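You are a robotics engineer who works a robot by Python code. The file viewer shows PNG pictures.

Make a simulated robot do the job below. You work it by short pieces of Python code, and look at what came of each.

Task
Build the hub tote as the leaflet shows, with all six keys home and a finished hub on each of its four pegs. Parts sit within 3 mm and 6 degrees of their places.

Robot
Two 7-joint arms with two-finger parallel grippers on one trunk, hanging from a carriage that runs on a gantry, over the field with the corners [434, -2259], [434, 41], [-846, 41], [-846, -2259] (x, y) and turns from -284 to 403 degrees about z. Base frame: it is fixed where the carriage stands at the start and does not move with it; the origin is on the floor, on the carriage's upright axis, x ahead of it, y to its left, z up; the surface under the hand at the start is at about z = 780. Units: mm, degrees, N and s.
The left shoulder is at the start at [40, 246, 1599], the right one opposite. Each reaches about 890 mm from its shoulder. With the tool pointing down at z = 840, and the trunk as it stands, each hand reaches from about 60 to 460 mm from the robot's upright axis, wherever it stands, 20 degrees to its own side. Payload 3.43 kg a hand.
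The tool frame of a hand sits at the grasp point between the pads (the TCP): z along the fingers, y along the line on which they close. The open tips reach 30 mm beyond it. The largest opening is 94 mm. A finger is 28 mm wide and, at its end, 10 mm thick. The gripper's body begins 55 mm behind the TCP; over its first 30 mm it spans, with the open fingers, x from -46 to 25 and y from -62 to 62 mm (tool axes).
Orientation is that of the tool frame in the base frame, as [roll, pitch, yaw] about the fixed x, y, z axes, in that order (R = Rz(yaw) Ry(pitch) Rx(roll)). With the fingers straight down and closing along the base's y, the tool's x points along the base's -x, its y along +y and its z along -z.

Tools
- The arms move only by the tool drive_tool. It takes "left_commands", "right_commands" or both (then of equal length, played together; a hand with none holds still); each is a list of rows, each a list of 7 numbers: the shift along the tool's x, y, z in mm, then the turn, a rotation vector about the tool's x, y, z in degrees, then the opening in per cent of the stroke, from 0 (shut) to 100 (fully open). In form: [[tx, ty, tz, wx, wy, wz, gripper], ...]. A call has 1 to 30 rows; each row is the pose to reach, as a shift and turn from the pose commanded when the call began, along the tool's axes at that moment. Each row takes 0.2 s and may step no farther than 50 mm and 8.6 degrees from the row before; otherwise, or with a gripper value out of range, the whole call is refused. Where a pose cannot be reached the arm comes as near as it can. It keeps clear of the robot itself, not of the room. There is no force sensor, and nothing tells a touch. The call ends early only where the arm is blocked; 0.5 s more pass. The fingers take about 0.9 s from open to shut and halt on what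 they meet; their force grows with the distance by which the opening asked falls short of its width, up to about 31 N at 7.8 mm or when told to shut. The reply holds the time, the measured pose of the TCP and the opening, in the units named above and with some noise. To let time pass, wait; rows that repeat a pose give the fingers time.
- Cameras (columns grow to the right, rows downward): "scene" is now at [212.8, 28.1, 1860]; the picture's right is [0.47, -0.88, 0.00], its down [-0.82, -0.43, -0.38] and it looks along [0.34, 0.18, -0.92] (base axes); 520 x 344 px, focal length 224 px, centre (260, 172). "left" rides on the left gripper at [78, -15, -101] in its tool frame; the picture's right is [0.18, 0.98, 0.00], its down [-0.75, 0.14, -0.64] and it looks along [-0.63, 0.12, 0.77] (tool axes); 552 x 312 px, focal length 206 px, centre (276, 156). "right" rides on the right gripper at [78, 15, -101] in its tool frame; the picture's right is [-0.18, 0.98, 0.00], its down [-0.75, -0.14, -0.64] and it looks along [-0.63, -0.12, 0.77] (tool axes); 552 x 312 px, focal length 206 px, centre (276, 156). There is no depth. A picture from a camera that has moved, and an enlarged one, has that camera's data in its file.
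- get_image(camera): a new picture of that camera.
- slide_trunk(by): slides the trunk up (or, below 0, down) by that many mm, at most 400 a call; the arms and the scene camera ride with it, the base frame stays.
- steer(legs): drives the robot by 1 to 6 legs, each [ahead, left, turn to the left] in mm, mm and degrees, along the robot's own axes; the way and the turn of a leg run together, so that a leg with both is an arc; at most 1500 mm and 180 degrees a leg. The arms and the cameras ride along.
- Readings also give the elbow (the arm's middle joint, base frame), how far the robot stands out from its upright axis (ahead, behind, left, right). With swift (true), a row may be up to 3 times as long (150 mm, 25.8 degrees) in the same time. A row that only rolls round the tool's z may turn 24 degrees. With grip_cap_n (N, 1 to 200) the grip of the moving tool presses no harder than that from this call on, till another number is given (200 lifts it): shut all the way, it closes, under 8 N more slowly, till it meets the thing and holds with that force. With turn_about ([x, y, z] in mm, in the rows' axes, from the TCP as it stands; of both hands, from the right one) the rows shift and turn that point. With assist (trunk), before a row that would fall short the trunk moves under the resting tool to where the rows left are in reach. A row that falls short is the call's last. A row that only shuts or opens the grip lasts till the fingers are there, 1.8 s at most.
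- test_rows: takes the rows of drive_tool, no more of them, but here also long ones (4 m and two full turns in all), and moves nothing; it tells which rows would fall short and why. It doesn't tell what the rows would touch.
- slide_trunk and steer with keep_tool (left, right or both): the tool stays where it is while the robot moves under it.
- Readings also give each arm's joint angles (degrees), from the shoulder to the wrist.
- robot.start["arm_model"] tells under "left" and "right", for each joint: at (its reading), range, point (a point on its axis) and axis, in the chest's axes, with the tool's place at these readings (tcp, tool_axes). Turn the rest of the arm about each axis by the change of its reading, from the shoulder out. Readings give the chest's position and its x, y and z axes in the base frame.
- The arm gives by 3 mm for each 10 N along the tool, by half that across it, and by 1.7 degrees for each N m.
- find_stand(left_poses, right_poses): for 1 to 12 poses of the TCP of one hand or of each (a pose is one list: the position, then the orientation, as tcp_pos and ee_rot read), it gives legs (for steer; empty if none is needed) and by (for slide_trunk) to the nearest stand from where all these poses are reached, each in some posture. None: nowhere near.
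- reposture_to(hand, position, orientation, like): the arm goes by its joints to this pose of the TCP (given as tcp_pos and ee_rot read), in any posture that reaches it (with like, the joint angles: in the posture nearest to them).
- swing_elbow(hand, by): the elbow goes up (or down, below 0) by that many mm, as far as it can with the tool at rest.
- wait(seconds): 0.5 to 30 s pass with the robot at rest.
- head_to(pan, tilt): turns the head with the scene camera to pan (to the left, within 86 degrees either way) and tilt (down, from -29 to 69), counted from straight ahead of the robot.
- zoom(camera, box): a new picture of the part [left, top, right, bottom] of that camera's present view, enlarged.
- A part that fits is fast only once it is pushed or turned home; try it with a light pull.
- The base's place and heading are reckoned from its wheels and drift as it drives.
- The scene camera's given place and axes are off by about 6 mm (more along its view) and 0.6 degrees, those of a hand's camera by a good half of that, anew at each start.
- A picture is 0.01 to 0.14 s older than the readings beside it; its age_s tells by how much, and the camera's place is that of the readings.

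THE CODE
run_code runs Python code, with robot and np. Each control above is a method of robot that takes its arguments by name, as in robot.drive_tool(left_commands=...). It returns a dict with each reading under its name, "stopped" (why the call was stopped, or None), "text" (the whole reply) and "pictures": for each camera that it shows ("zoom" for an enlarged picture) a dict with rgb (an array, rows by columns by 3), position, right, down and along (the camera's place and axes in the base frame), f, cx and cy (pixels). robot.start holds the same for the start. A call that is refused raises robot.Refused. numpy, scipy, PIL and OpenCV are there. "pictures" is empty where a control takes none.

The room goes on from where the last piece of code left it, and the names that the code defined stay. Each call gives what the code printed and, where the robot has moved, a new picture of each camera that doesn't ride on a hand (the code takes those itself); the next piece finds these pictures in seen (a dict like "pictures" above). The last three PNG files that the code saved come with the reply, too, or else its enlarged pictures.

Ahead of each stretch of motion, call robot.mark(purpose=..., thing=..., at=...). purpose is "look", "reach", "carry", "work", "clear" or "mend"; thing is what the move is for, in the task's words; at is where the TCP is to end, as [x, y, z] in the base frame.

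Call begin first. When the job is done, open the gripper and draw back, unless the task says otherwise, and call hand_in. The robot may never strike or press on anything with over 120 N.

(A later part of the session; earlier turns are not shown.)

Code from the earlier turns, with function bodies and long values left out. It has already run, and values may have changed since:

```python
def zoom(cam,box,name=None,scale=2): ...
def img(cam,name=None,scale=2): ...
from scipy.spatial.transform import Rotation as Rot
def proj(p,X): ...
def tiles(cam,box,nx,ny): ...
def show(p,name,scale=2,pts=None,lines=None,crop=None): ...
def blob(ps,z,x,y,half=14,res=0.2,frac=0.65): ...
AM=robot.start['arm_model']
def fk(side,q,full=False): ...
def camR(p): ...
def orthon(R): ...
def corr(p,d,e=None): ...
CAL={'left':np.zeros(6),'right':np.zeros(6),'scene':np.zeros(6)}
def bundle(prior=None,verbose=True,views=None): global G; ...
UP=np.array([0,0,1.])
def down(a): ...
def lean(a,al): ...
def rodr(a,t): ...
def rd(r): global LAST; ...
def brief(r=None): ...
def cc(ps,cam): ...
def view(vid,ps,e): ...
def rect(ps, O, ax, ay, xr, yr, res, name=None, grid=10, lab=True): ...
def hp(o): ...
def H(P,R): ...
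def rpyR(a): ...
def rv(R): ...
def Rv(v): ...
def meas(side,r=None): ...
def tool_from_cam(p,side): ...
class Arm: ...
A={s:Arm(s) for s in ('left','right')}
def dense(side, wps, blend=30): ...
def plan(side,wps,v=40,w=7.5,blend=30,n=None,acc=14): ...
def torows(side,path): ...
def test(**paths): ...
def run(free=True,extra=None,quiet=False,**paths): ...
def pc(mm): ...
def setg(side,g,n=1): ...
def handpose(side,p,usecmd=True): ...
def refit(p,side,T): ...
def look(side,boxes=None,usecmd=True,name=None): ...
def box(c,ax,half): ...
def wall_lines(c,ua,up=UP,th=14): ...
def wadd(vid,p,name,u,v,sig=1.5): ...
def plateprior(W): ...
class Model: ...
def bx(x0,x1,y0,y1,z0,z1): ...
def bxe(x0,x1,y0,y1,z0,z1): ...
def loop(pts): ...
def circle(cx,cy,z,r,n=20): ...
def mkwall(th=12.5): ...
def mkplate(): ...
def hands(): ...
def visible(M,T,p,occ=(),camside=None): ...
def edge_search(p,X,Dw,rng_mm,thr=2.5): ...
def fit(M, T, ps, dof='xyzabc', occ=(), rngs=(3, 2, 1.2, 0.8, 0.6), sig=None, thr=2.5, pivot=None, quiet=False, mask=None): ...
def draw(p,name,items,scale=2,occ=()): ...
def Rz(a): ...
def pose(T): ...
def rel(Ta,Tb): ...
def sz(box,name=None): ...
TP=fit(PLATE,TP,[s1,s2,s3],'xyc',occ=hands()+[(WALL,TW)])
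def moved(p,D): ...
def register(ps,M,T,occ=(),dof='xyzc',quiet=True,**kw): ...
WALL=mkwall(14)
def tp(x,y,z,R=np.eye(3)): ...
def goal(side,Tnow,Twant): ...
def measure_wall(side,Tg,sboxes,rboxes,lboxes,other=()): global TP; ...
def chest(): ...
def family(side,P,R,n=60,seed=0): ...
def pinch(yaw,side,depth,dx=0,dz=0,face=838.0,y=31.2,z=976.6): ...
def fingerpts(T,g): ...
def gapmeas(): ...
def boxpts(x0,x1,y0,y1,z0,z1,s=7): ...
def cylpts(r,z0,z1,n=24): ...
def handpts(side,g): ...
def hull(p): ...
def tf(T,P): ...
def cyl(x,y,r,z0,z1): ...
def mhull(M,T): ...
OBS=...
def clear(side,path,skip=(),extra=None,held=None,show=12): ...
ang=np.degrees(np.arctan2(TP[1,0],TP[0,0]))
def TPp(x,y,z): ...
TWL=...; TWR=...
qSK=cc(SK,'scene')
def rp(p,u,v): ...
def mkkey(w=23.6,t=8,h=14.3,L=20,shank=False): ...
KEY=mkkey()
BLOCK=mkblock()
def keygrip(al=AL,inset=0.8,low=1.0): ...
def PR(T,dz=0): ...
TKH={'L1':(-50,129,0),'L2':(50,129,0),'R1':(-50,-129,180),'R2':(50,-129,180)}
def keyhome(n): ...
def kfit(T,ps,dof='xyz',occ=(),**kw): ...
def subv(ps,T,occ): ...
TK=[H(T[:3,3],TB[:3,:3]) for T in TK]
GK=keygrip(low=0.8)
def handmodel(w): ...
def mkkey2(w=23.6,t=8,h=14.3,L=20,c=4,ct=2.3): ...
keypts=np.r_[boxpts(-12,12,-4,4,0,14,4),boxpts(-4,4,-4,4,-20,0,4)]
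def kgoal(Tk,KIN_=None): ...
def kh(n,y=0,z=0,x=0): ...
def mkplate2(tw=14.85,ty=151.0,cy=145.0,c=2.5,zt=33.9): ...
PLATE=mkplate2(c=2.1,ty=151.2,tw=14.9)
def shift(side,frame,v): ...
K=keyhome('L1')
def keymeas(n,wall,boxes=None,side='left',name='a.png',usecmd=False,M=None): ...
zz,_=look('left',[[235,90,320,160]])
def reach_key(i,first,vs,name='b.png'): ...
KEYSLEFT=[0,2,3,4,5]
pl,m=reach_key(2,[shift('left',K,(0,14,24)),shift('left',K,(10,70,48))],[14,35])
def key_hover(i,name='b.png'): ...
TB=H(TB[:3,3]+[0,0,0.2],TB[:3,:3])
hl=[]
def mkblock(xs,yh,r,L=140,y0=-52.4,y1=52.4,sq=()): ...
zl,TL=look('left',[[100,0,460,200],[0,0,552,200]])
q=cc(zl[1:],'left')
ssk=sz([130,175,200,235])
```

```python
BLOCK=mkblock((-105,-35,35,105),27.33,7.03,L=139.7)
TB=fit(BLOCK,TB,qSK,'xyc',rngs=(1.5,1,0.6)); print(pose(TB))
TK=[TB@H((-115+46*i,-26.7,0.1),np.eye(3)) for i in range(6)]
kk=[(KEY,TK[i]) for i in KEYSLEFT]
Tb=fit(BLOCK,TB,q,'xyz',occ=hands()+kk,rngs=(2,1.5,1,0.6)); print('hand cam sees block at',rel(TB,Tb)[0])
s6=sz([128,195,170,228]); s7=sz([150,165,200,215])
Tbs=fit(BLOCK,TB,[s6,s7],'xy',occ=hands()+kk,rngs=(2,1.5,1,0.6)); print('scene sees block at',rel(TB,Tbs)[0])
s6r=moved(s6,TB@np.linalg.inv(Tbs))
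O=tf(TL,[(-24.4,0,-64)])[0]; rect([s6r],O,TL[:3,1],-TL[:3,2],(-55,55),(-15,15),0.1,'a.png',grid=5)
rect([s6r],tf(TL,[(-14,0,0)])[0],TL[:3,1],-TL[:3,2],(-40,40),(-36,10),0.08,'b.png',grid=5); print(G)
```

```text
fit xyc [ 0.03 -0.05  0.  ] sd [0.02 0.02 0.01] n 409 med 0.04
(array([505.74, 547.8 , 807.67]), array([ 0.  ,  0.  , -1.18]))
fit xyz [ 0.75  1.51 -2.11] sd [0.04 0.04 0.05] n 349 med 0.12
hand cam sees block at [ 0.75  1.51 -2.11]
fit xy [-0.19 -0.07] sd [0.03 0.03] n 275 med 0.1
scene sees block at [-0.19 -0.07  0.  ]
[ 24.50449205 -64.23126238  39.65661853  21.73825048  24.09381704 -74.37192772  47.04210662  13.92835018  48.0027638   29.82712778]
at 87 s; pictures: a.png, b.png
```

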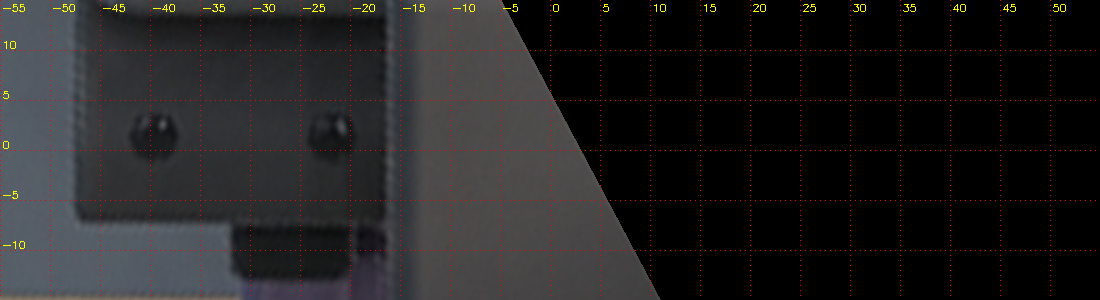

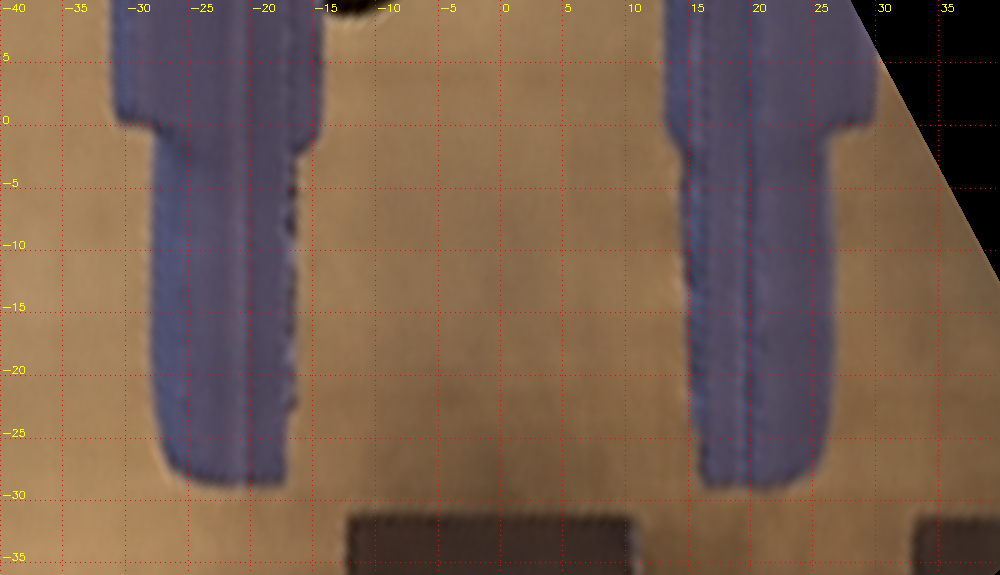

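```python
def key_pick(i,G_=None,name='a.png'):
    G_=GK if G_ is None else G_
    zl,TL=look('left',[[200,80,360,140]]); q=cc(zl[1:],'left')
    Tk=fit(KEY,TK[i],q,'xz',occ=hands(),rngs=(2.5,1.5,1,0.7,0.5),quiet=True); print('key seen at',rel(TK[i],Tk)[0])
    Tw=Tk@G_; P=A['left'].P+Tw[:3,3]-TL[:3,3]
    run(left=plan('left',[(P,G_ if False else (TK[i]@G_)[:3,:3])],v=9),free=False)
    run(left=setg('left',0),free=False)
    zl,TL=look('left',[[235,90,320,160]]); q=cc(zl[1:],'left')
    Tk=fit(KEY,TL@np.linalg.inv(G_)@H((-0.2,0.4,0),np.eye(3)),q,'xz',occ=hands(),rngs=(2,1.2,0.7,0.5),quiet=True); kin=np.linalg.inv(TL)@Tk
    print('in hand',rel(np.linalg.inv(G_),kin)[0]); draw(q[0],name,[(KEY,Tk)],occ=hands()); KEYSLEFT.remove(i)
    assert 21.5<LAST['left_grip_width']<25
    return kin
KIN=key_pick(2)
robot.mark(purpose='carry',thing='key',at=[float(v) for v in kgoal(kh('L2'))[0]])
w=[(A['left'].P+UP*36,None),(A['left'].P+[0,-30,66],None),kgoal(kh('L2',45,56)),kgoal(kh('L2',6,36)),kgoal(kh('L2',1.0,23))]
pl=plan('left',w,v=[12,30,40,25,8],blend=[8,15,20,6,0]); m=clear('left',pl[3:],held=tf(KIN,keypts),show=15,skip=[('block','held'),('block','fing')])
if m>1 and test(left=pl):
    run(left=pl); d=keymeas('L2',TWL,name='b.png')
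```

```text
key seen at [ 0.41  0.   -1.59]
left n 3 cmd [482.7 542.9 840.1] dev [-0.3 -0.7 -0.7] [-0.1   0.19  0.3 ] w 31.6 q [38.4, 62.3, -114.8, 61.3, -12.0, 29.5, 10.2] chz 1509.2
left n 1 cmd [482.7 542.9 840.1] dev [-0.5 -0.6 -0.7] [-0.1   0.09 -0.16] w 22.9 q [38.6, 62.2, -115.0, 61.3, -12.2, 29.6, 9.8] chz 1509.4
in hand [0.11 0.4  0.96]
clear(11 rows): held-wallL 2@11, fing-wallL 2@11, held-plate 3@11, body-wallL 5@11
test: every row is in reach
left n 14 cmd [517.1 316.2 869.6] dev [-1.5 -0.2 -0. ] [0.07 0.11 0.11] w 22.9 q [41.1, 59.2, -109.9, 94.0, -12.0, -7.2, 34.1] chz 1509.1
plate seen [0.69 1.77 1.03] key in hand [ 0.14 -0.    0.04] key vs hole (array([-1.06, -0.7 , 22.16]), array([0.02, 0.02, 0.1 ]))
at 92 s; pictures: scene, a.png, b.png
```

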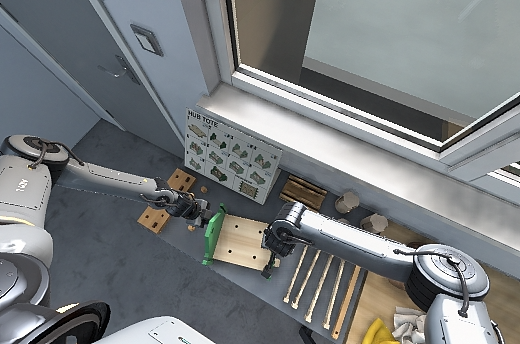

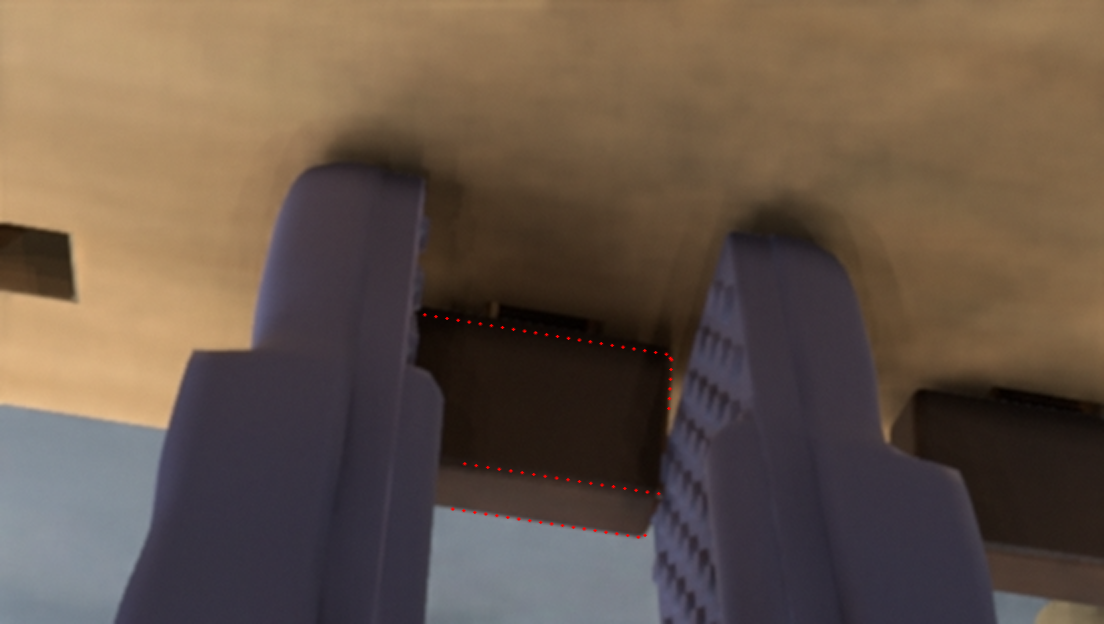

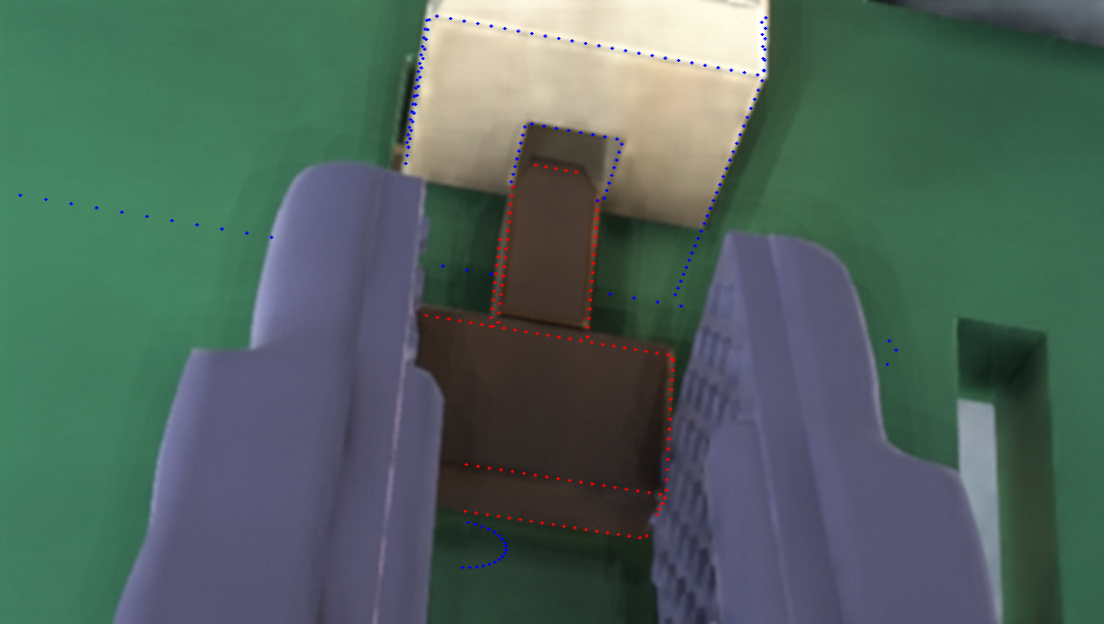

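```python
KEY=mkkey(h=14.8); KEYS=mkkey2(L=19.9,c=3.8,ct=2.4,h=14.8)
def key_insert(n,wall,d,xfac=0.7,y0=-0.6,over=3.5):
    K=keyhome(n); robot.mark(purpose='work',thing='key into its tenon',at=[float(v) for v in kgoal(kh(n))[0]])
    dx=-d[0]*xfac; dy=np.clip(y0-d[1],-1.5,1.5)
    run(left=plan('left',[shift('left',K,(dx,dy,-1.5)),shift('left',K,(dx,dy,-9))],v=[2,4],blend=0),free=False)
    d2=keymeas(n,wall)
    if abs(d2[2]-(d[2]-9))<2.8:
        run(left=plan('left',[shift('left',K,(-np.clip(d2[0],-.6,.6)*0.6,0,-d2[2]-over))],v=5),free=False)
        return keymeas(n,wall)
    print('NOT ENTERED'); return d2
d=key_insert('L2',TWL,d)
```

```text
left n 3 cmd [517.7 316.5 860.6] dev [ 0.   0.  -0.3] [-0.08 -0.12  0.19] w 22.9 q [41.6, 57.8, -111.5, 91.9, -10.7, -6.2, 34.5] chz 1509.5
plate seen [0.5  1.31 0.02] key in hand [ 0.29  0.   -0.53] key vs hole (array([ 0.59, -0.76, 13.71]), array([-0.03, -0.04,  0.09]))
left n 4 cmd [517.4 316.4 843.4] dev [0.1 0.9 3.5] [-0.63  0.01  0.17] w 22.9 q [40.0, 55.9, -111.3, 88.5, -9.6, -4.4, 34.2] chz 1509.8
plate seen [1.12 1.95 0.17] key in hand [-0.12  0.   -0.45] key vs hole (array([-0.69, -0.78,  0.06]), array([-0.51,  0.17,  0.09]))
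at 94 s; pictures: scene, a.png
```

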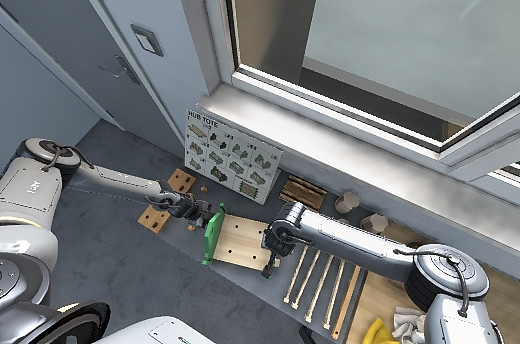

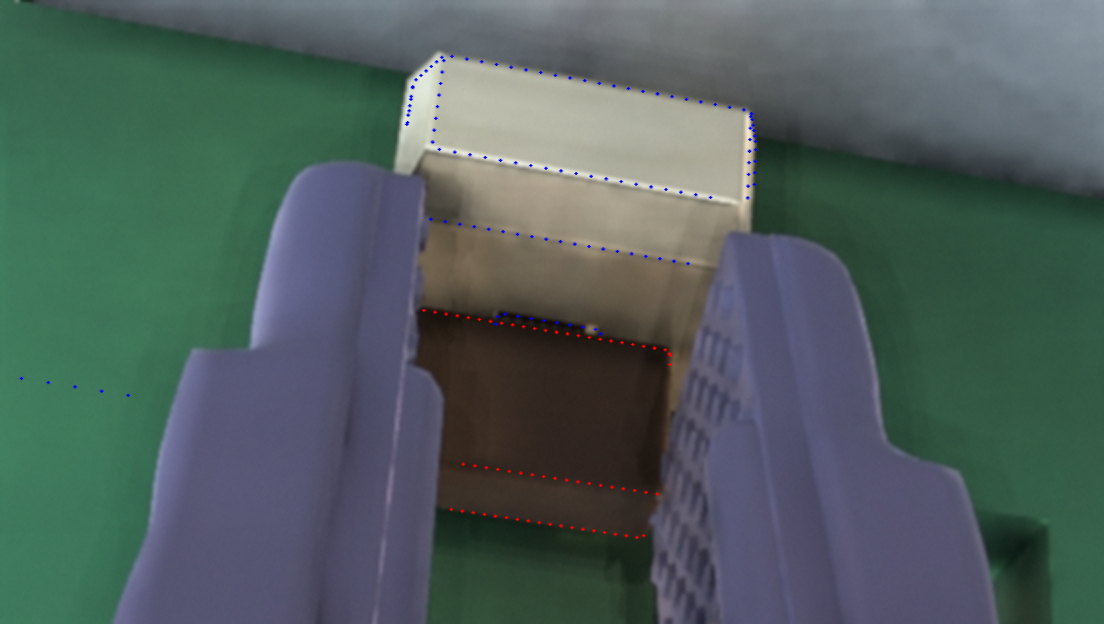

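```python
def fam(side,P,R,ch,n=40,seed=0,Rc=np.eye(3)):
    rs=np.random.RandomState(seed); lo,hi=np.array(AM[side]['range']).T; out=[]
    for i in range(n):
        q=lo+(hi-lo)*rs.uniform(.1,.9,7); Pl=Rc.T@(np.array(P)-ch); Rl=Rc.T@R
        for k in range(40):
            p,r,pts,axs=fk(side,q,True); e=np.r_[(Pl-p)/300,Rot.from_matrix(Rl@r.T).as_rotvec()]
            if np.linalg.norm(e)<1e-3: out.append((q.round(),(Rc@pts[3]+ch).round(),round(min((q-lo).min(),(hi-q).min())))); break
            J=np.r_[np.cross(axs,p-pts).T/300,axs.T]; dq=J.T@np.linalg.solve(J@J.T+1e-3*np.eye(6),e); dq*=min(1,0.5/np.abs(dq).max()); q=np.clip(q+np.degrees(dq),lo,hi)
    out.sort(key=lambda o:-o[2]); return out
for y in (32,-60,-120):
  for z in (1509,1440):
    ch=np.array([248.3,y,z]); print('stand',y,z)
    for nm,T in (('k3',TK[3]@GK),('k0',TK[0]@GK),('k5',TK[5]@GK),('R1',keyhome('R1')@GK),('R2',keyhome('R2')@GK)):
        f=fam('left',T[:3,3],T[:3,:3],ch); print('   ',nm,len(f),[(o[0].astype(int).tolist(),o[2]) for o in f[:2]])
```

```text
stand 32 1509
    k3 33 [([33, 59, -96, 54, -29, 30, -1], 51), ([37, 59, -103, 54, -24, 31, 3], 44)]
    k0 35 [([7, 70, -78, 69, -20, 23, -6], 64), ([-13, 64, -44, 66, -37, 18, -21], 47)]
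    k5 23 [([45, 44, -116, 33, -22, 44, 12], 31), ([44, 44, -112, 31, -26, 44, 8], 29)]
    R1 15 [([9, -10, -66, 55, 27, -90, 143], 13), ([8, -15, -65, 48, 49, -86, 122], 8)]
    R2 13 [([19, -11, -54, 45, -1, -86, 159], 12), ([17, -14, -54, 42, 21, -85, 138], 9)]
stand 32 1440
    k3 28 [([39, 71, -96, 72, -33, 24, 1], 51), ([35, 71, -90, 71, -35, 23, -1], 49)]
    k0 33 [([8, 82, -79, 85, -19, 20, -2], 59), ([12, 82, -84, 85, -18, 20, -1], 59)]
    k5 31 [([49, 59, -100, 54, -41, 31, 0], 43), ([48, 59, -99, 54, -41, 30, -1], 43)]
    R1 13 [([10, -3, -70, 74, 23, -104, 149], 11), ([6, -10, -45, 68, -54, -106, -153], 9)]
    R2 14 [([16, -6, -60, 64, 24, -101, 138], 14), ([17, -7, -62, 62, 34, -101, 129], 14)]
stand -60 1509
    k3 21 [([34, 49, -122, 23, 0, 55, 21], 21), ([34, 48, -126, 22, 7, 56, 28], 20)]
    k0 27 [([18, 65, -98, 47, -12, 42, -1], 45), ([19, 65, -100, 47, -10, 42, 0], 45)]
    k5 0 []
    R1 18 [([5, 2, -66, 67, 48, -91, 122], 24), ([5, 5, -64, 71, 29, -92, 138], 23)]
    R2 18 [([12, 1, -52, 61, 18, -89, 136], 24), ([12, 2, -50, 62, 5, -89, 148], 24)]
stand -60 1440
    k3 24 [([41, 66, -101, 49, -36, 40, -8], 46), ([41, 65, -100, 48, -37, 40, -9], 46)]
    k0 34 [([10, 79, -80, 66, -24, 35, -9], 60), ([20, 79, -94, 67, -19, 36, -5], 53)]
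    k5 19 [([50, 49, -121, 25, -26, 57, 6], 23), ([49, 47, -119, 22, -30, 58, 2], 20)]
    R1 16 [([65, -10, -134, 79, -71, -10, -67], 13), ([63, -9, -130, 79, -73, -12, -69], 11)]
    R2 15 [([67, -7, -133, 67, -69, -4, -82], 14), ([12, 7, -56, 78, 23, -102, 134], 13)]
stand -120 1509
    k3 0 []
    k0 0 []
    k5 0 []
    R1 18 [([2, 8, -63, 73, 58, -90, 109], 25), ([2, 11, -62, 77, 42, -91, 123], 24)]
    R2 19 [([8, 7, -48, 68, 24, -88, 127], 27), ([8, 6, -48, 67, 28, -88, 123], 27)]
stand -120 1440
    k3 24 [([42, 57, -121, 27, -15, 60, 7], 25), ([20, 35, 67, 24, -22, -85, -140], 22)]
    k0 24 [([22, 73, -98, 49, -19, 48, -7], 47), ([23, 73, -99, 49, -19, 48, -7], 47)]
    k5 0 []
    R1 18 [([66, -1, -134, 88, -70, -15, -68], 13), ([65, 0, -131, 87, -71, -17, -70], 13)]
    R2 15 [([10, 13, -55, 83, 34, -101, 121], 14), ([8, 13, -51, 84, 22, -101, 130], 14)]
at 94 s; pictures: none, as the robot has not moved
```

```python
K=keyhome('L2'); A['left'].g=pc(32)
base=[shift('left',K,(0,14,26)),shift('left',K,(0,70,50)),PR(TK[3]@GK,48),PR(TK[3]@GK),PR(TK[3]@GK,60)]
def longtest(side,w):
    path=[]; R=A[side].R
    for x in w:
        R=R if x[1] is None else x[1]; path.append((H(x[0],R),50))
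    t=robot.test_rows(**{side+'_commands':torows(side,path)})['text']; return t[:230]
end=lambda n:[PR(keyhome(n)@GK,60),PR(keyhome(n)@GK)]
routes={'fwd':[((560,400,1050),lean(140,10)),((620,200,1060),down(200)),((600,0,1040),lean(265,15))],
'fwd2':[((640,380,1050),down(150)),((700,150,1060),down(220)),((620,-20,1000),lean(280,20))],
'near':[((420,380,1050),down(150)),((400,150,1060),down(220)),((450,-20,1000),lean(280,20))],
'neg':[((560,400,1050),lean(30,10)),((620,200,1060),down(-20)),((600,0,1040),lean(-70,15))],
'neg2':[((560,380,1050),lean(0,20)),((560,200,1070),lean(-50,25)),((560,0,1040),lean(-75,23))]}
print('right hand is still on its wall, so self-contact may show')
for k,r_ in routes.items(): print(k,longtest('left',base+r_+end('R2')))
A['left'].g=0
```

```text
right hand is still on its wall, so self-contact may show
fwd left hand would fall short: row 7, 8, 9, 10 (row 7: joint 5, 7 at its end (1 is at the shoulder); short by 9.0 mm and 3.0 degrees; the last pose is in reach with the trunk moved by -500.0 mm; with assist the robot looks for a plac
fwd2 left hand would fall short: row 7, 8, 9, 10 (row 7: joint 5, 7 at its end (1 is at the shoulder); short by 45.0 mm and 13.0 degrees; the last pose is in reach with the trunk moved by -500.0 mm; with assist the robot looks for a pl
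near left hand would fall short: row 7, 8, 9, 10 (row 7: joint 7 at its end (1 is at the shoulder); short by 110.0 mm and 33.0 degrees; the last pose is in reach with the trunk moved by -500.0 mm; with assist the robot looks for a plac
neg left hand would fall short: row 8, 9, 10 (row 8: the arm would meet the other arm; short by 133.0 mm and 36.0 degrees; the last pose is in reach with the trunk moved by -500.0 mm; with assist the robot looks for a place from which
neg2 left hand would fall short: row 8, 9, 10 (row 8: the arm would meet the other arm; short by 182.0 mm and 23.0 degrees; the last pose is in reach with the trunk moved by -500.0 mm; with assist the robot looks for a place from which
at 94 s; pictures: scene
```

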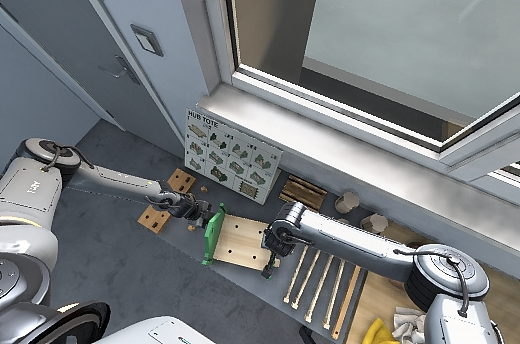

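```python
robot.mark(purpose='clear',thing='key and right end wall',at=[float(v) for v in shift('left',K,(0,14,26))[0]])
run(left=plan('left',[shift('left',K,(0,0,2.5))],v=4),free=False)
run(left=setg('left',pc(32)),right=setg('right',pc(32)),free=False)
OBS['keyL2']=mhull(KEY,keyhome('L2'))
pl,m=reach_key(3,[shift('left',K,(0,14,24)),shift('left',K,(0,70,52))],[14,35])
Pr=A['right'].P
pr=plan('right',[(Pr+UP*62,None),((560,-150,1045),down(235)),((590,-370,1020),down(270),pc(60))],v=[22,40,40],blend=[10,40,0]); m2=clear('right',pr,show=20)
if m>1 and m2>3 and test(left=pl,right=pr):
    run(left=pl,right=pr)
    R_=img('right','b.png'); sc=zoom('scene',[190,190,310,290],'c.png')
```

```text
left n 1 cmd [517.4 316.4 845.9] dev [0.2 0.8 1.2] [-0.44  0.06  0.07] w 22.9 q [40.1, 56.0, -111.2, 88.7, -9.7, -4.6, 34.2] chz 1509.5
left n 1 cmd [517.4 316.4 845.9] dev [-0.7  1.   0.4] [-0.12  0.05 -0.09] w 31.8 q [40.0, 55.9, -111.2, 88.6, -9.8, -4.9, 34.1] chz 1509.5
right n 1 cmd [538.6  46.3 967.7] dev [ 0.7 -0.4  0.1] [-0.05 -0.03  0.07] w 32.2 q [61.2, 6.1, -110.3, 92.1, -67.0, -29.6, 160.2] chz 1509.5
clear(11 rows): fing-keyL2 4@1, fing-wallL 7@1, fing-keys 9@11, fing-plate 9@1, body-wallL 10@1
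clear(17 rows): fing-wallR 5@1
test: every row is in reach
left n 17 cmd [528.6 542.2 859.7] dev [-0.3 -0.3  1. ] [0.1  0.09 0.04] w 31.8 q [45.3, 62.0, -115.5, 61.4, -18.4, 30.3, 9.7] chz 1508.8
right n 17 cmd [ 590. -370. 1020.] dev [-0.1  0.7  0.5] [-0.2 -0.   0.2] w 60.2 q [81.3, 69.0, -123.8, 107.6, -50.2, -14.9, 34.2] chz 1508.8
at 99 s; pictures: scene, b.png, c.png
```

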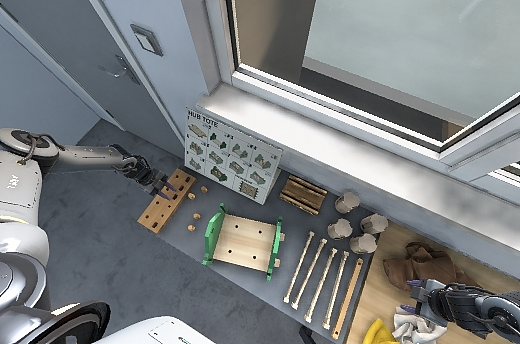

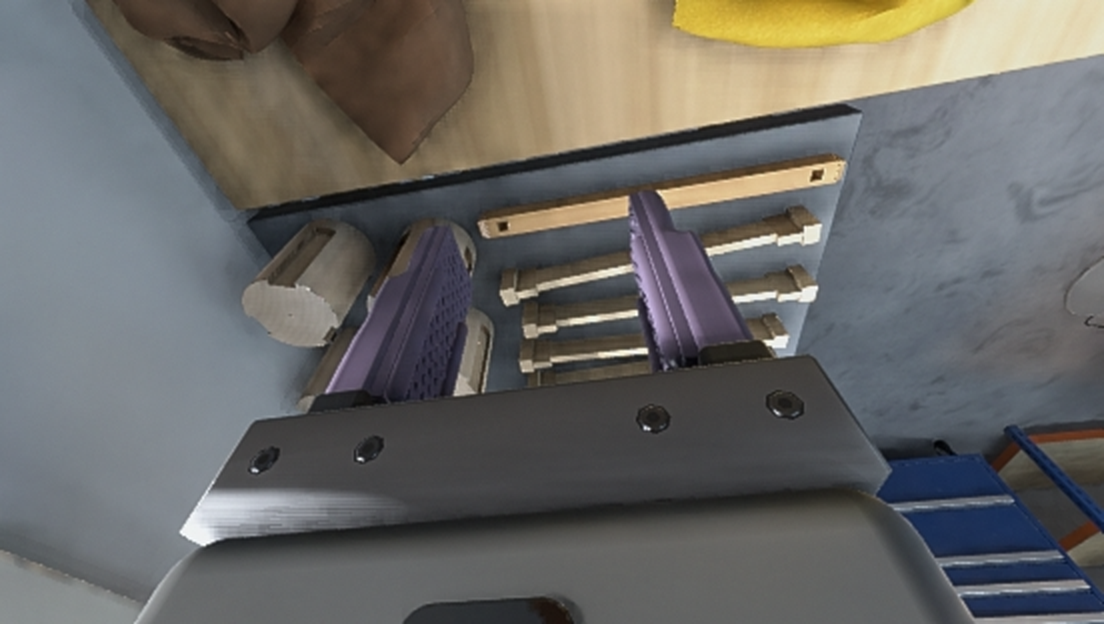

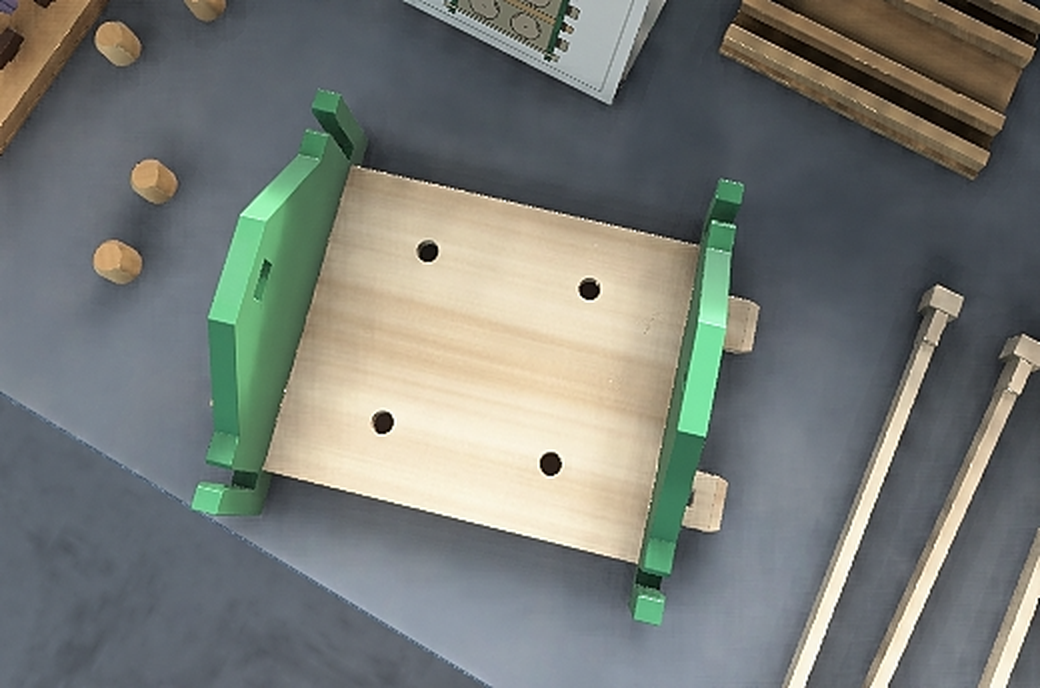

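```python
TOTEB=[[195,200,250,240],[195,235,250,275],[245,212,300,250],[240,245,295,285]]
def tote_meas(extra=(),boxes=TOTEB):
    global TP,TWL,TWR
    ss=[sz(b) for b in boxes]; oc=hands()+list(extra)
    Tn=fit(PLATE,TP,ss,'xyc',occ=oc+[(WALL,TWL),(WALL,TWR)],quiet=True,rngs=(2,1.2,0.8,0.5)); print('plate moved',rel(TP,Tn)); D=Tn@np.linalg.inv(TP); TP=Tn
    out=[]
    for T in (TWL,TWR):
        r_=np.linalg.inv(TP)@D@T; T=TP@H((r_[0,3],r_[1,3],0),np.eye(3))
        T=fit(WALL,T,ss,'xyac',occ=oc+[(PLATE,TP)],quiet=True,rngs=(2,1.2,0.8,0.5)); print('  wall',rel(TP,T)); out.append(T)
    TWL,TWR=out; OBS['plate']=mhull(PLATE,TP); OBS['wallL']=mhull(WALL,TWL); OBS['wallR']=mhull(WALL,TWR); return ss
ss=tote_meas(); draw(ss[2],'a.png',[(WALL,TWR),(PLATE,TP)])
SR=cc(tiles('scene',[278,180,400,344],3,5),'scene'); RR=cc(look('right',[[230,70,330,130],[230,120,330,195],[330,70,430,130],[330,110,430,185],[110,95,200,180],[175,95,260,200]])[0][1:],'right')
base=[PR(TK[3]@GK),PR(TK[3]@GK,60)]
routes.update({'neg3':[((540,400,1000),lean(45,15)),((560,200,1080),lean(-20,10)),((590,20,1060),lean(-75,20))]})
for k,r_ in routes.items(): print(k,longtest('left',base+r_+end('R2')))
for k in ('neg','neg2','neg3'): print(k,'R1',longtest('left',base+routes[k]+end('R1')))
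```

```text
plate moved (array([0.17, 1.46, 0.  ]), array([ 0.  ,  0.  , -0.03]))
  wall (array([ -0.44, 116.93,   0.  ]), array([0.05, 0.  , 0.05]))
  wall (array([   0.6 , -117.29,    0.  ]), array([ 0.09, -0.  , -0.03]))
fwd left hand would fall short: row 4, 5, 6, 7 (row 4: joint 5, 7 at its end (1 is at the shoulder); short by 10.0 mm and 3.0 degrees; the last pose is in reach with the trunk moved by -50.0 mm; with assist the robot looks for a place
fwd2 left hand would fall short: row 4, 5, 7 (row 4: joint 5, 7 at its end (1 is at the shoulder); short by 45.0 mm and 13.0 degrees; the last pose is in reach with the trunk moved by -50.0 mm; with assist the robot looks for a place f
near left hand would fall short: row 4, 5, 7 (row 4: joint 7 at its end (1 is at the shoulder); short by 111.0 mm and 33.0 degrees; the last pose is in reach with the trunk moved by -50.0 mm; with assist the robot looks for a place fro
neg left hand would fall short: row 7 (row 7: the arm would meet the robot's body; short by 48.0 mm and 0.0 degrees; the last pose is in reach with the trunk moved by -50.0 mm; with assist the robot looks for a place from which the ro
neg2 left hand would fall short: row 7 (row 7: the arm would meet the robot's body; short by 49.0 mm and 0.0 degrees; the last pose is in reach with the trunk moved by -50.0 mm; with assist the robot looks for a place from which the ro
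neg3 left hand would fall short: row 7 (row 7: the arm would meet the robot's body; short by 49.0 mm and 0.0 degrees; the last pose is in reach with the trunk moved by -50.0 mm; with assist the robot looks for a place from which the ro
neg R1 left hand would fall short: row 7 (row 7: the arm would meet the robot's body; short by 49.0 mm and 0.0 degrees; another posture of the arm reaches the last pose; with assist the robot looks for a place from which the rows are in 
neg2 R1 left hand would fall short: row 7 (row 7: the arm would meet the robot's body; short by 54.0 mm and 0.0 degrees; another posture of the arm reaches the last pose; with assist the robot looks for a place from which the rows are in 
neg3 R1 left hand would fall short: row 7 (row 7: the arm would meet the robot's body; short by 50.0 mm and 0.0 degrees; another posture of the arm reaches the last pose; with assist the robot looks for a place from which the rows are in
at 99 s; pictures: scene, a.png
```

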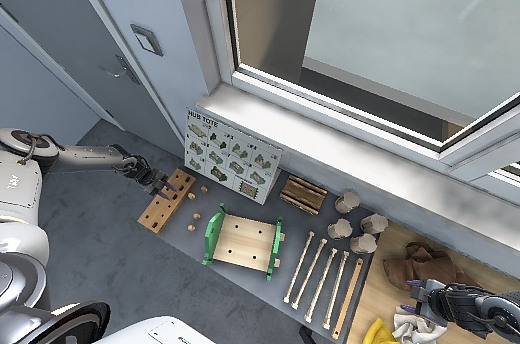

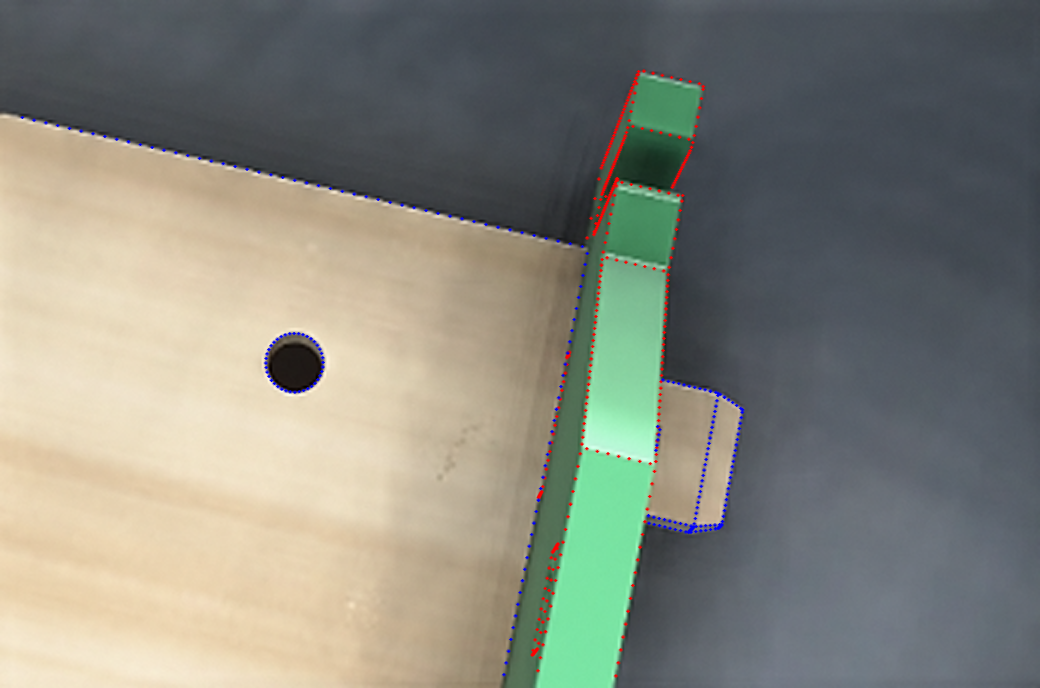

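```python
def pl6(T): return [float(v) for v in T[:3,3]]+[float(v) for v in Rot.from_matrix(T[:3,:3]).as_euler('xyz',degrees=True)]
for ps in ([keyhome('R1')@GK],[keyhome('R2')@GK],[TK[0]@GK,TK[3]@GK,keyhome('R1')@GK,keyhome('R2')@GK]):
    print(robot.find_stand(left_poses=[pl6(T) for T in ps])['text'])
def Tz(T,dz): return H(T[:3,3]+UP*dz,T[:3,:3])
# emulate another stand by shifting the targets instead of the robot
def shifted(w,d,turn=0):
    c=np.array([248.3,32.3,0]); Rt=Rz(-turn); return [(Rt@(np.array(x[0])-d-c)+c,None if x[1] is None else Rt@x[1]) for x in w]
for d,turn in (((0,-90,0),0),((0,-90,-40),0),((0,0,-50),0),((0,-130,-40),0),((0,0,0),-20),((0,-60,-30),-15),((-50,-90,-30),0)):
    for k in ('neg3','fwd'):
        for n in ('R1','R2'):
            t=longtest('left',shifted([PR(TK[0]@GK,60),PR(TK[0]@GK),PR(TK[0]@GK,60)]+routes[k]+end(n),np.array(d),turn)); print(d,turn,k,n,t[:110].replace('left hand would fall short:',''))
```

```text
legs: []
by: -200.0
legs: []
by: -200.0
legs: []
by: -200.0
(0, -90, 0) 0 neg3 R1 every row is in reach
(0, -90, 0) 0 neg3 R2 every row is in reach
(0, -90, 0) 0 fwd R1  row 6, 7 (row 6: joint 5, 7 at its end (1 is at the shoulder); short by 184.0 mm a
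(0, -90, 0) 0 fwd R2  row 6, 7 (row 6: joint 5, 7 at its end (1 is at the shoulder); short by 184.0 mm a
(0, -90, -40) 0 neg3 R1 every row is in reach
(0, -90, -40) 0 neg3 R2 every row is in reach
(0, -90, -40) 0 fwd R1  row 6, 7 (row 6: joint 5, 7 at its end (1 is at the shoulder); short by 196.0 mm a
(0, -90, -40) 0 fwd R2  row 6, 7 (row 6: joint 5, 7 at its end (1 is at the shoulder); short by 196.0 mm a
(0, 0, -50) 0 neg3 R1 every row is in reach
(0, 0, -50) 0 neg3 R2 every row is in reach
(0, 0, -50) 0 fwd R1  row 5, 6, 7 (row 5: joint 5, 7 at its end (1 is at the shoulder); short by 26.0 mm
(0, 0, -50) 0 fwd R2  row 5, 6, 7 (row 5: joint 5, 7 at its end (1 is at the shoulder); short by 26.0 mm
(0, -130, -40) 0 neg3 R1 every row is in reach
(0, -130, -40) 0 neg3 R2 every row is in reach
(0, -130, -40) 0 fwd R1  row 6, 7 (row 6: joint 5, 7 at its end (1 is at the shoulder); short by 182.0 mm a
(0, -130, -40) 0 fwd R2  row 6, 7 (row 6: joint 5, 7 at its end (1 is at the shoulder); short by 182.0 mm a
(0, 0, 0) -20 neg3 R1 every row is in reach
(0, 0, 0) -20 neg3 R2 every row is in reach
(0, 0, 0) -20 fwd R1  row 5 (row 5: joint 7 at its end (1 is at the shoulder); short by 25.0 mm and 7.0 
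(0, 0, 0) -20 fwd R2  row 5 (row 5: joint 7 at its end (1 is at the shoulder); short by 25.0 mm and 7.0 
(0, -60, -30) -15 neg3 R1 every row is in reach
(0, -60, -30) -15 neg3 R2 every row is in reach
(0, -60, -30) -15 fwd R1  row 5 (row 5: joint 5, 7 at its end (1 is at the shoulder); short by 7.0 mm and 2.
(0, -60, -30) -15 fwd R2  row 5 (row 5: joint 5, 7 at its end (1 is at the shoulder); short by 7.0 mm and 2.
(-50, -90, -30) 0 neg3 R1 every row is in reach
(-50, -90, -30) 0 neg3 R2 every row is in reach
(-50, -90, -30) 0 fwd R1  row 6, 7 (row 6: joint 5, 7 at its end (1 is at the shoulder); short by 181.0 mm a
(-50, -90, -30) 0 fwd R2  row 6, 7 (row 6: joint 5, 7 at its end (1 is at the shoulder); short by 181.0 mm a
at 99 s; pictures: scene
```

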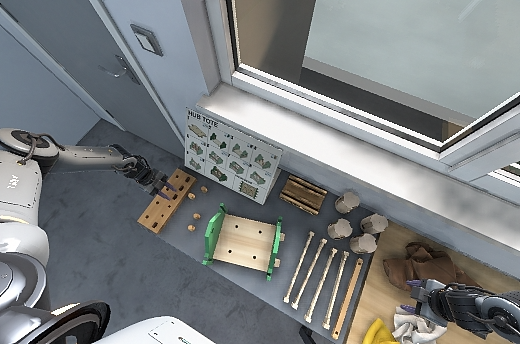

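```python
def over(n):
    x=TKH[n][0]; return [(TPp(40,330,190),lean(65,18)),(TPp(x*0.4+20,130,285),lean(10,8)),(TPp(x,-120,280),lean(ang-80,14)),PR(keyhome(n)@H((0,50,110),np.eye(3))@GK)]
def trip(i,n):
    o=over(n); return [PR(TK[i]@GK),PR(TK[i]@GK,45)]+o+[PR(keyhome(n)@GK,30),PR(keyhome(n)@GK)]+o[::-1]
for dz in (-50,-70,-100):
    for nm,w in (('R2',trip(3,'R2')),('R2+R1',trip(3,'R2')+trip(0,'R1')[:8]),('R1',trip(0,'R1'))):
        try: print(dz,nm,longtest('left',shifted(w,np.array((0,0,dz))))[:200])
        except Exception as ex: print(dz,nm,str(ex)[:100])
```

```text
-50 R2 left hand would fall short: row 6 (row 6: joint 2, 5 at its end (1 is at the shoulder); short by 4.0 mm and 1.0 degrees; another posture of the arm reaches the last pose; with assist the robot looks f
-50 R2+R1 left hand would fall short: row 6, 18 (row 6: joint 2, 5 at its end (1 is at the shoulder); short by 4.0 mm and 1.0 degrees; another posture of the arm reaches the last pose; with assist the robot loo
-50 R1 left hand would fall short: row 6, 9 (row 6: joint 2, 5 at its end (1 is at the shoulder); short by 18.0 mm and 2.0 degrees; another posture of the arm reaches the last pose; with assist the robot loo
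-70 R2 every row is in reach
-70 R2+R1 left hand would fall short: row 18 (row 18: joint 2, 5 at its end (1 is at the shoulder); short by 16.0 mm and 2.0 degrees; another posture of the arm reaches the last pose; with assist the robot look
-70 R1 left hand would fall short: row 6, 9 (row 6: joint 2, 5 at its end (1 is at the shoulder); short by 17.0 mm and 2.0 degrees; another posture of the arm reaches the last pose; with assist the robot loo
-100 R2 every row is in reach
-100 R2+R1 left hand would fall short: row 16, 18 (row 16: joint 4, 5 at its end (1 is at the shoulder); short by 11.0 mm and 3.0 degrees; another posture of the arm reaches the last pose; with assist the robot 
-100 R1 left hand would fall short: row 4, 5, 6, 9, 11 (row 4: joint 4, 5 at its end (1 is at the shoulder); short by 15.0 mm and 4.0 degrees; another posture of the arm reaches the last pose; with assist the
at 99 s; pictures: scene
```

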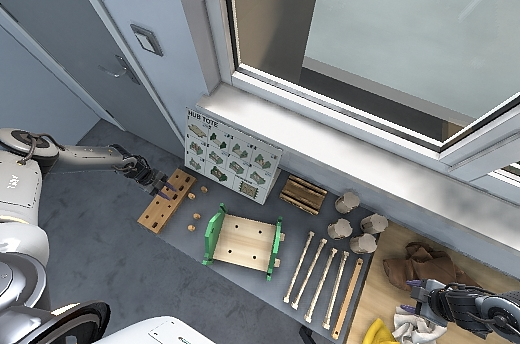

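```python
def over(n):
    x=TKH[n][0]; return [(TPp(50,330,190),lean(65,18)),(TPp(55,130,280),lean(10,10)),(TPp(x*0.5+25,-110,275),lean(ang-75,18)),PR(keyhome(n)@H((0,22,110),np.eye(3))@GK)]
for d in ((0,-60,-50),(0,-90,-30),(0,-90,-60),(-30,-70,-50),(0,-120,-60)):
    for nm,w in (('R2+R1',trip(3,'R2')+trip(0,'R1')[:8]),('R1',trip(0,'R1'))):
        try: print(d,nm,longtest('left',shifted(w,np.array(d)))[:170])
        except Exception as ex: print(d,nm,str(ex)[:100])
```

```text
(0, -60, -50) R2+R1 every row is in reach
(0, -60, -50) R1 every row is in reach
(0, -90, -30) R2+R1 every row is in reach
(0, -90, -30) R1 every row is in reach
(0, -90, -60) R2+R1 every row is in reach
(0, -90, -60) R1 every row is in reach
(-30, -70, -50) R2+R1 every row is in reach
(-30, -70, -50) R1 every row is in reach
(0, -120, -60) R2+R1 every row is in reach
(0, -120, -60) R1 every row is in reach
at 99 s; pictures: scene
```

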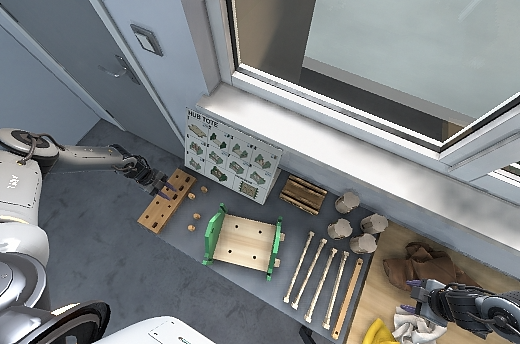

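```python
KEY=mkkey(h=14.8); TK=[T@H((0,0,-0.2),np.eye(3)) for T in TK]
KIN=key_pick(3)
robot.mark(purpose='carry',thing='key',at=[float(v) for v in kgoal(kh('R2'))[0]])
run(left=plan('left',[(A['left'].P+UP*30,None),(A['left'].P+UP*112,None)],v=[12,35],blend=0))
def scenepose():
    p=robot.get_image(camera='scene')['pictures']['scene']; return H(p['position'],orthon(camR(p)))
def ride(fn,**kw):
    S0_=scenepose(); r=rd(fn(**kw)); S1_=scenepose(); D=S1_@np.linalg.inv(S0_)
    yaw=np.degrees(np.arctan2(D[1,0],D[0,0])); D=H(S1_[:3,3]-Rz(yaw)@S0_[:3,3],Rz(yaw))
    print('ride',(S1_[:3,3]-S0_[:3,3]).round(1),round(yaw,2),r['stopped'],r['chest position'])
    for s in A:
        if kw.get('keep_tool') in (s,'both'): A[s].reset(); continue
        a=A[s]; a.T0=D@a.T0; a.obs=[(Dk,D@M,w*0.7) for Dk,M,w in a.obs]; M=meas(s); print('  ',s,a.P.round(1),(M[:3,3]-a.P).round(1),r[s+'_joint angles']); a.add(M)
ride(robot.slide_trunk,by=-45)
ride(robot.steer,legs=[[0,-85,0]])
```

```text
key seen at [-0.74  0.   -1.86]
left n 4 cmd [528.2 542.3 838.4] dev [ 1.6 -1.5  0.2] [-0.1   0.19  0.  ] w 31.9 q [41.7, 57.9, -114.6, 55.1, -16.2, 32.5, 10.5] chz 1508.9
left n 1 cmd [528.2 542.3 838.4] dev [ 1.6 -1.4  0.2] [0.2  0.18 0.  ] w 22.8 q [41.7, 57.9, -114.6, 55.1, -16.2, 32.5, 10.5] chz 1508.8
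in hand [-0.16  0.4   0.83]
left n 8 cmd [528.2 542.3 950.4] dev [-0.5 -1.7 -0.8] [0.1  0.18 0.  ] w 22.8 q [59.7, 76.2, -117.7, 80.8, -30.0, 24.2, 6.3] chz 1508.4
ride [  0.    0.1 -44.8] 0.0 None [248.5, 31.6, 1464.2]
   left [528.1 542.3 905.6] [0.5 0.1 0. ] [60.2, 76.2, -118.5, 80.9, -29.8, 24.2, 6.5]
   right [ 590.1 -369.8  975.4] [-0.8  0.4 -0. ] [81.4, 69.1, -123.9, 107.8, -50.3, -15.0, 34.4]
ride [  0.1 -85.3   0. ] -0.0 None [248.7, -51.8, 1464.3]
   left [528.3 457.  905.6] [ 0.4 -0.2 -0.6] [60.2, 76.1, -118.5, 80.8, -29.8, 24.2, 6.5]
   right [ 590.  -455.1  975.6] [ 0.1  0.3 -0.2] [81.4, 69.1, -123.9, 107.7, -50.3, -14.9, 34.3]
at 106 s; pictures: scene, a.png
```

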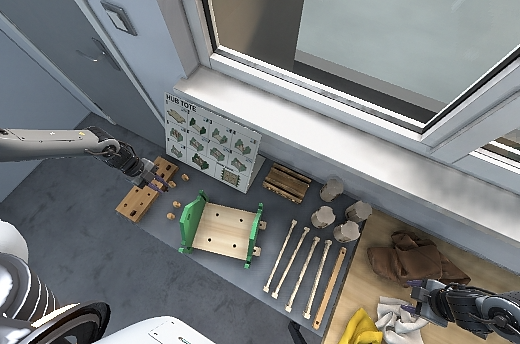

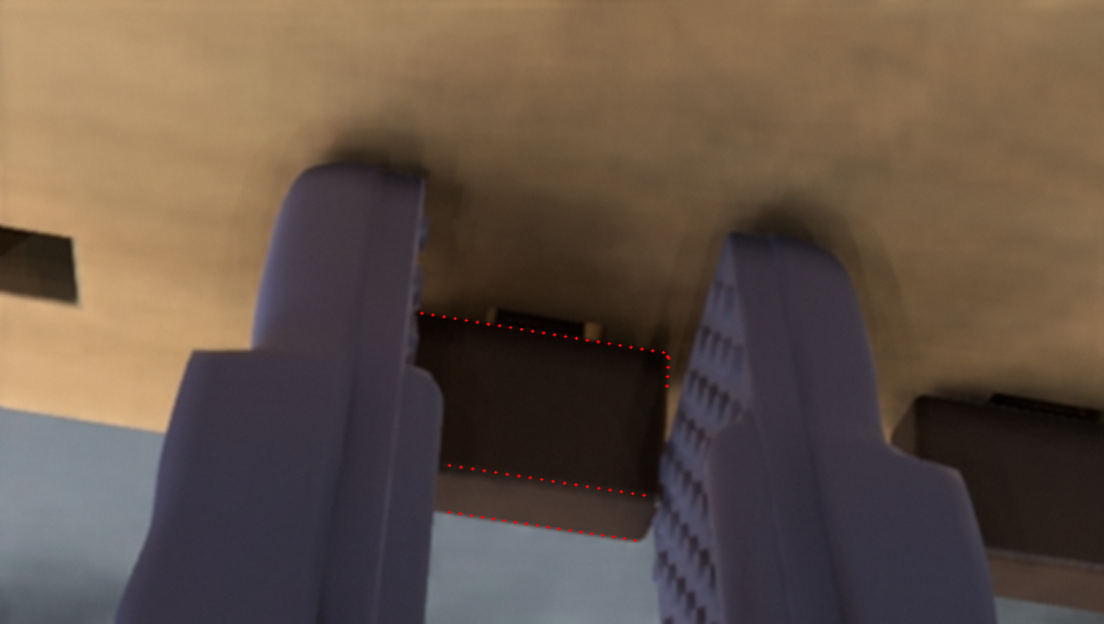

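```python
def sbox(pts,pad=4):
    p=corr(robot.get_image(camera='scene')['pictures']['scene'],CAL['scene']); uv=proj(p,np.array(pts,float))
    l,t=np.floor(uv.min(0)-pad); r_,b=np.ceil(uv.max(0)+pad); return [int(max(0,l)),int(max(0,t)),int(min(520,r_)),int(min(344,b))]
def toteboxes():
    return [sbox(tf(TP,bx(x0,x1,y0,y1,0,130)),2) for x0,x1 in ((0,116),(-116,0)) for y0,y1 in ((0,150),(-150,0))]
ss=tote_meas(boxes=toteboxes())
def carry_key_right(n,first):
    w=first+over(n)+[kgoal(kh(n,7,40)),kgoal(kh(n,1.2,23))]
    pl=plan('left',w,v=[40]*(len(w)-2)+[25,8],blend=[35]*(len(w)-3)+[20,6,0]); m=clear('left',pl,held=tf(KIN,keypts),show=25); return pl,m
OBS['rails']=[hull(bx(380,675,-300,-58,780,815))]
pl,m=carry_key_right('R2',[])
if m>1 and test(left=pl):
    run(left=pl); d=keymeas('R2',TWR,name='b.png'); L_=img('left','a.png')
```

```text
plate moved (array([ 0.14, -0.4 ,  0.  ]), array([0.  , 0.  , 0.01]))
  wall (array([ -0.45, 117.03,   0.  ]), array([-0.02, -0.  , -0.04]))
  wall (array([   0.18, -117.14,    0.  ]), array([0.11, 0.  , 0.02]))
clear(31 rows): held-wallR 0@24, fing-wallR 1@24, held-plate 3@31, body-wallR 6@31, held-wallL 23@12, fing-plate 24@31
at 106 s; pictures: 695_zoom.png, 696_zoom.png, 697_zoom.png
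```

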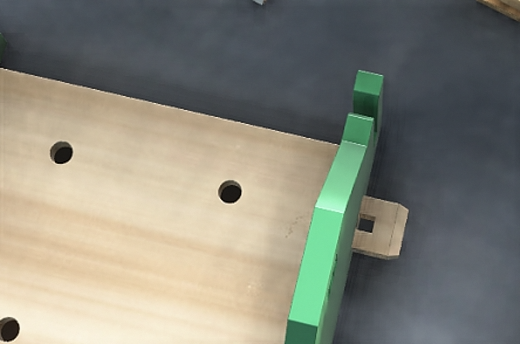

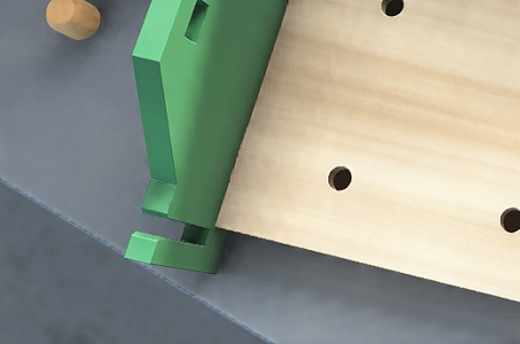

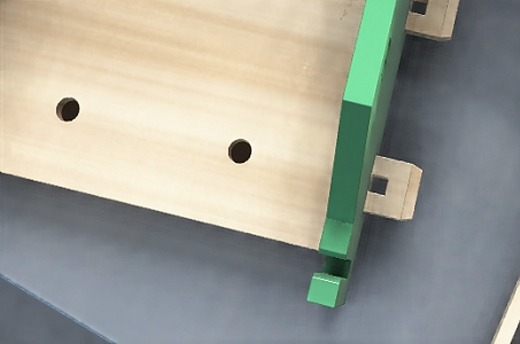

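```python
def over(n):
    x=TKH[n][0]; return [(TPp(50,330,190),lean(65,18)),(TPp(55,130,282),lean(10,10)),(TPp(x*0.5+25,-160,268),lean(ang-78,20)),PR(keyhome(n)@H((0,22,110),np.eye(3))@GK)]
pl,m=carry_key_right('R2',[])
clear('left',pl[:-4],held=tf(KIN,keypts),show=25)
if m>1 and test(left=pl):
    run(left=pl); d=keymeas('R2',TWR,name='b.png'); L_=img('left','a.png')
```

```text
clear(31 rows): held-wallR 2@31, fing-wallR 2@31, held-plate 3@31, body-wallR 6@31, held-wallL 23@12, fing-plate 24@31
clear(27 rows): held-wallR 13@27, fing-wallR 13@27, body-wallR 17@27, held-wallL 23@12
test: every row is in reach
left n 31 cmd [595.1  24.9 869.8] dev [ 1.3  0.4 -1.7] [-0.02  0.09  0.11] w 22.8 q [65.5, -7.4, -130.3, 64.6, -71.0, -6.0, -84.4] chz 1463.2
plate seen [ 0.26 -0.55  0.52] key in hand [-0.03  0.    0.13] key vs hole (array([-0.32,  1.14, 21.32]), array([-0.01, -0.06,  0.09]))
at 113 s; pictures: scene, b.png, a.png
```

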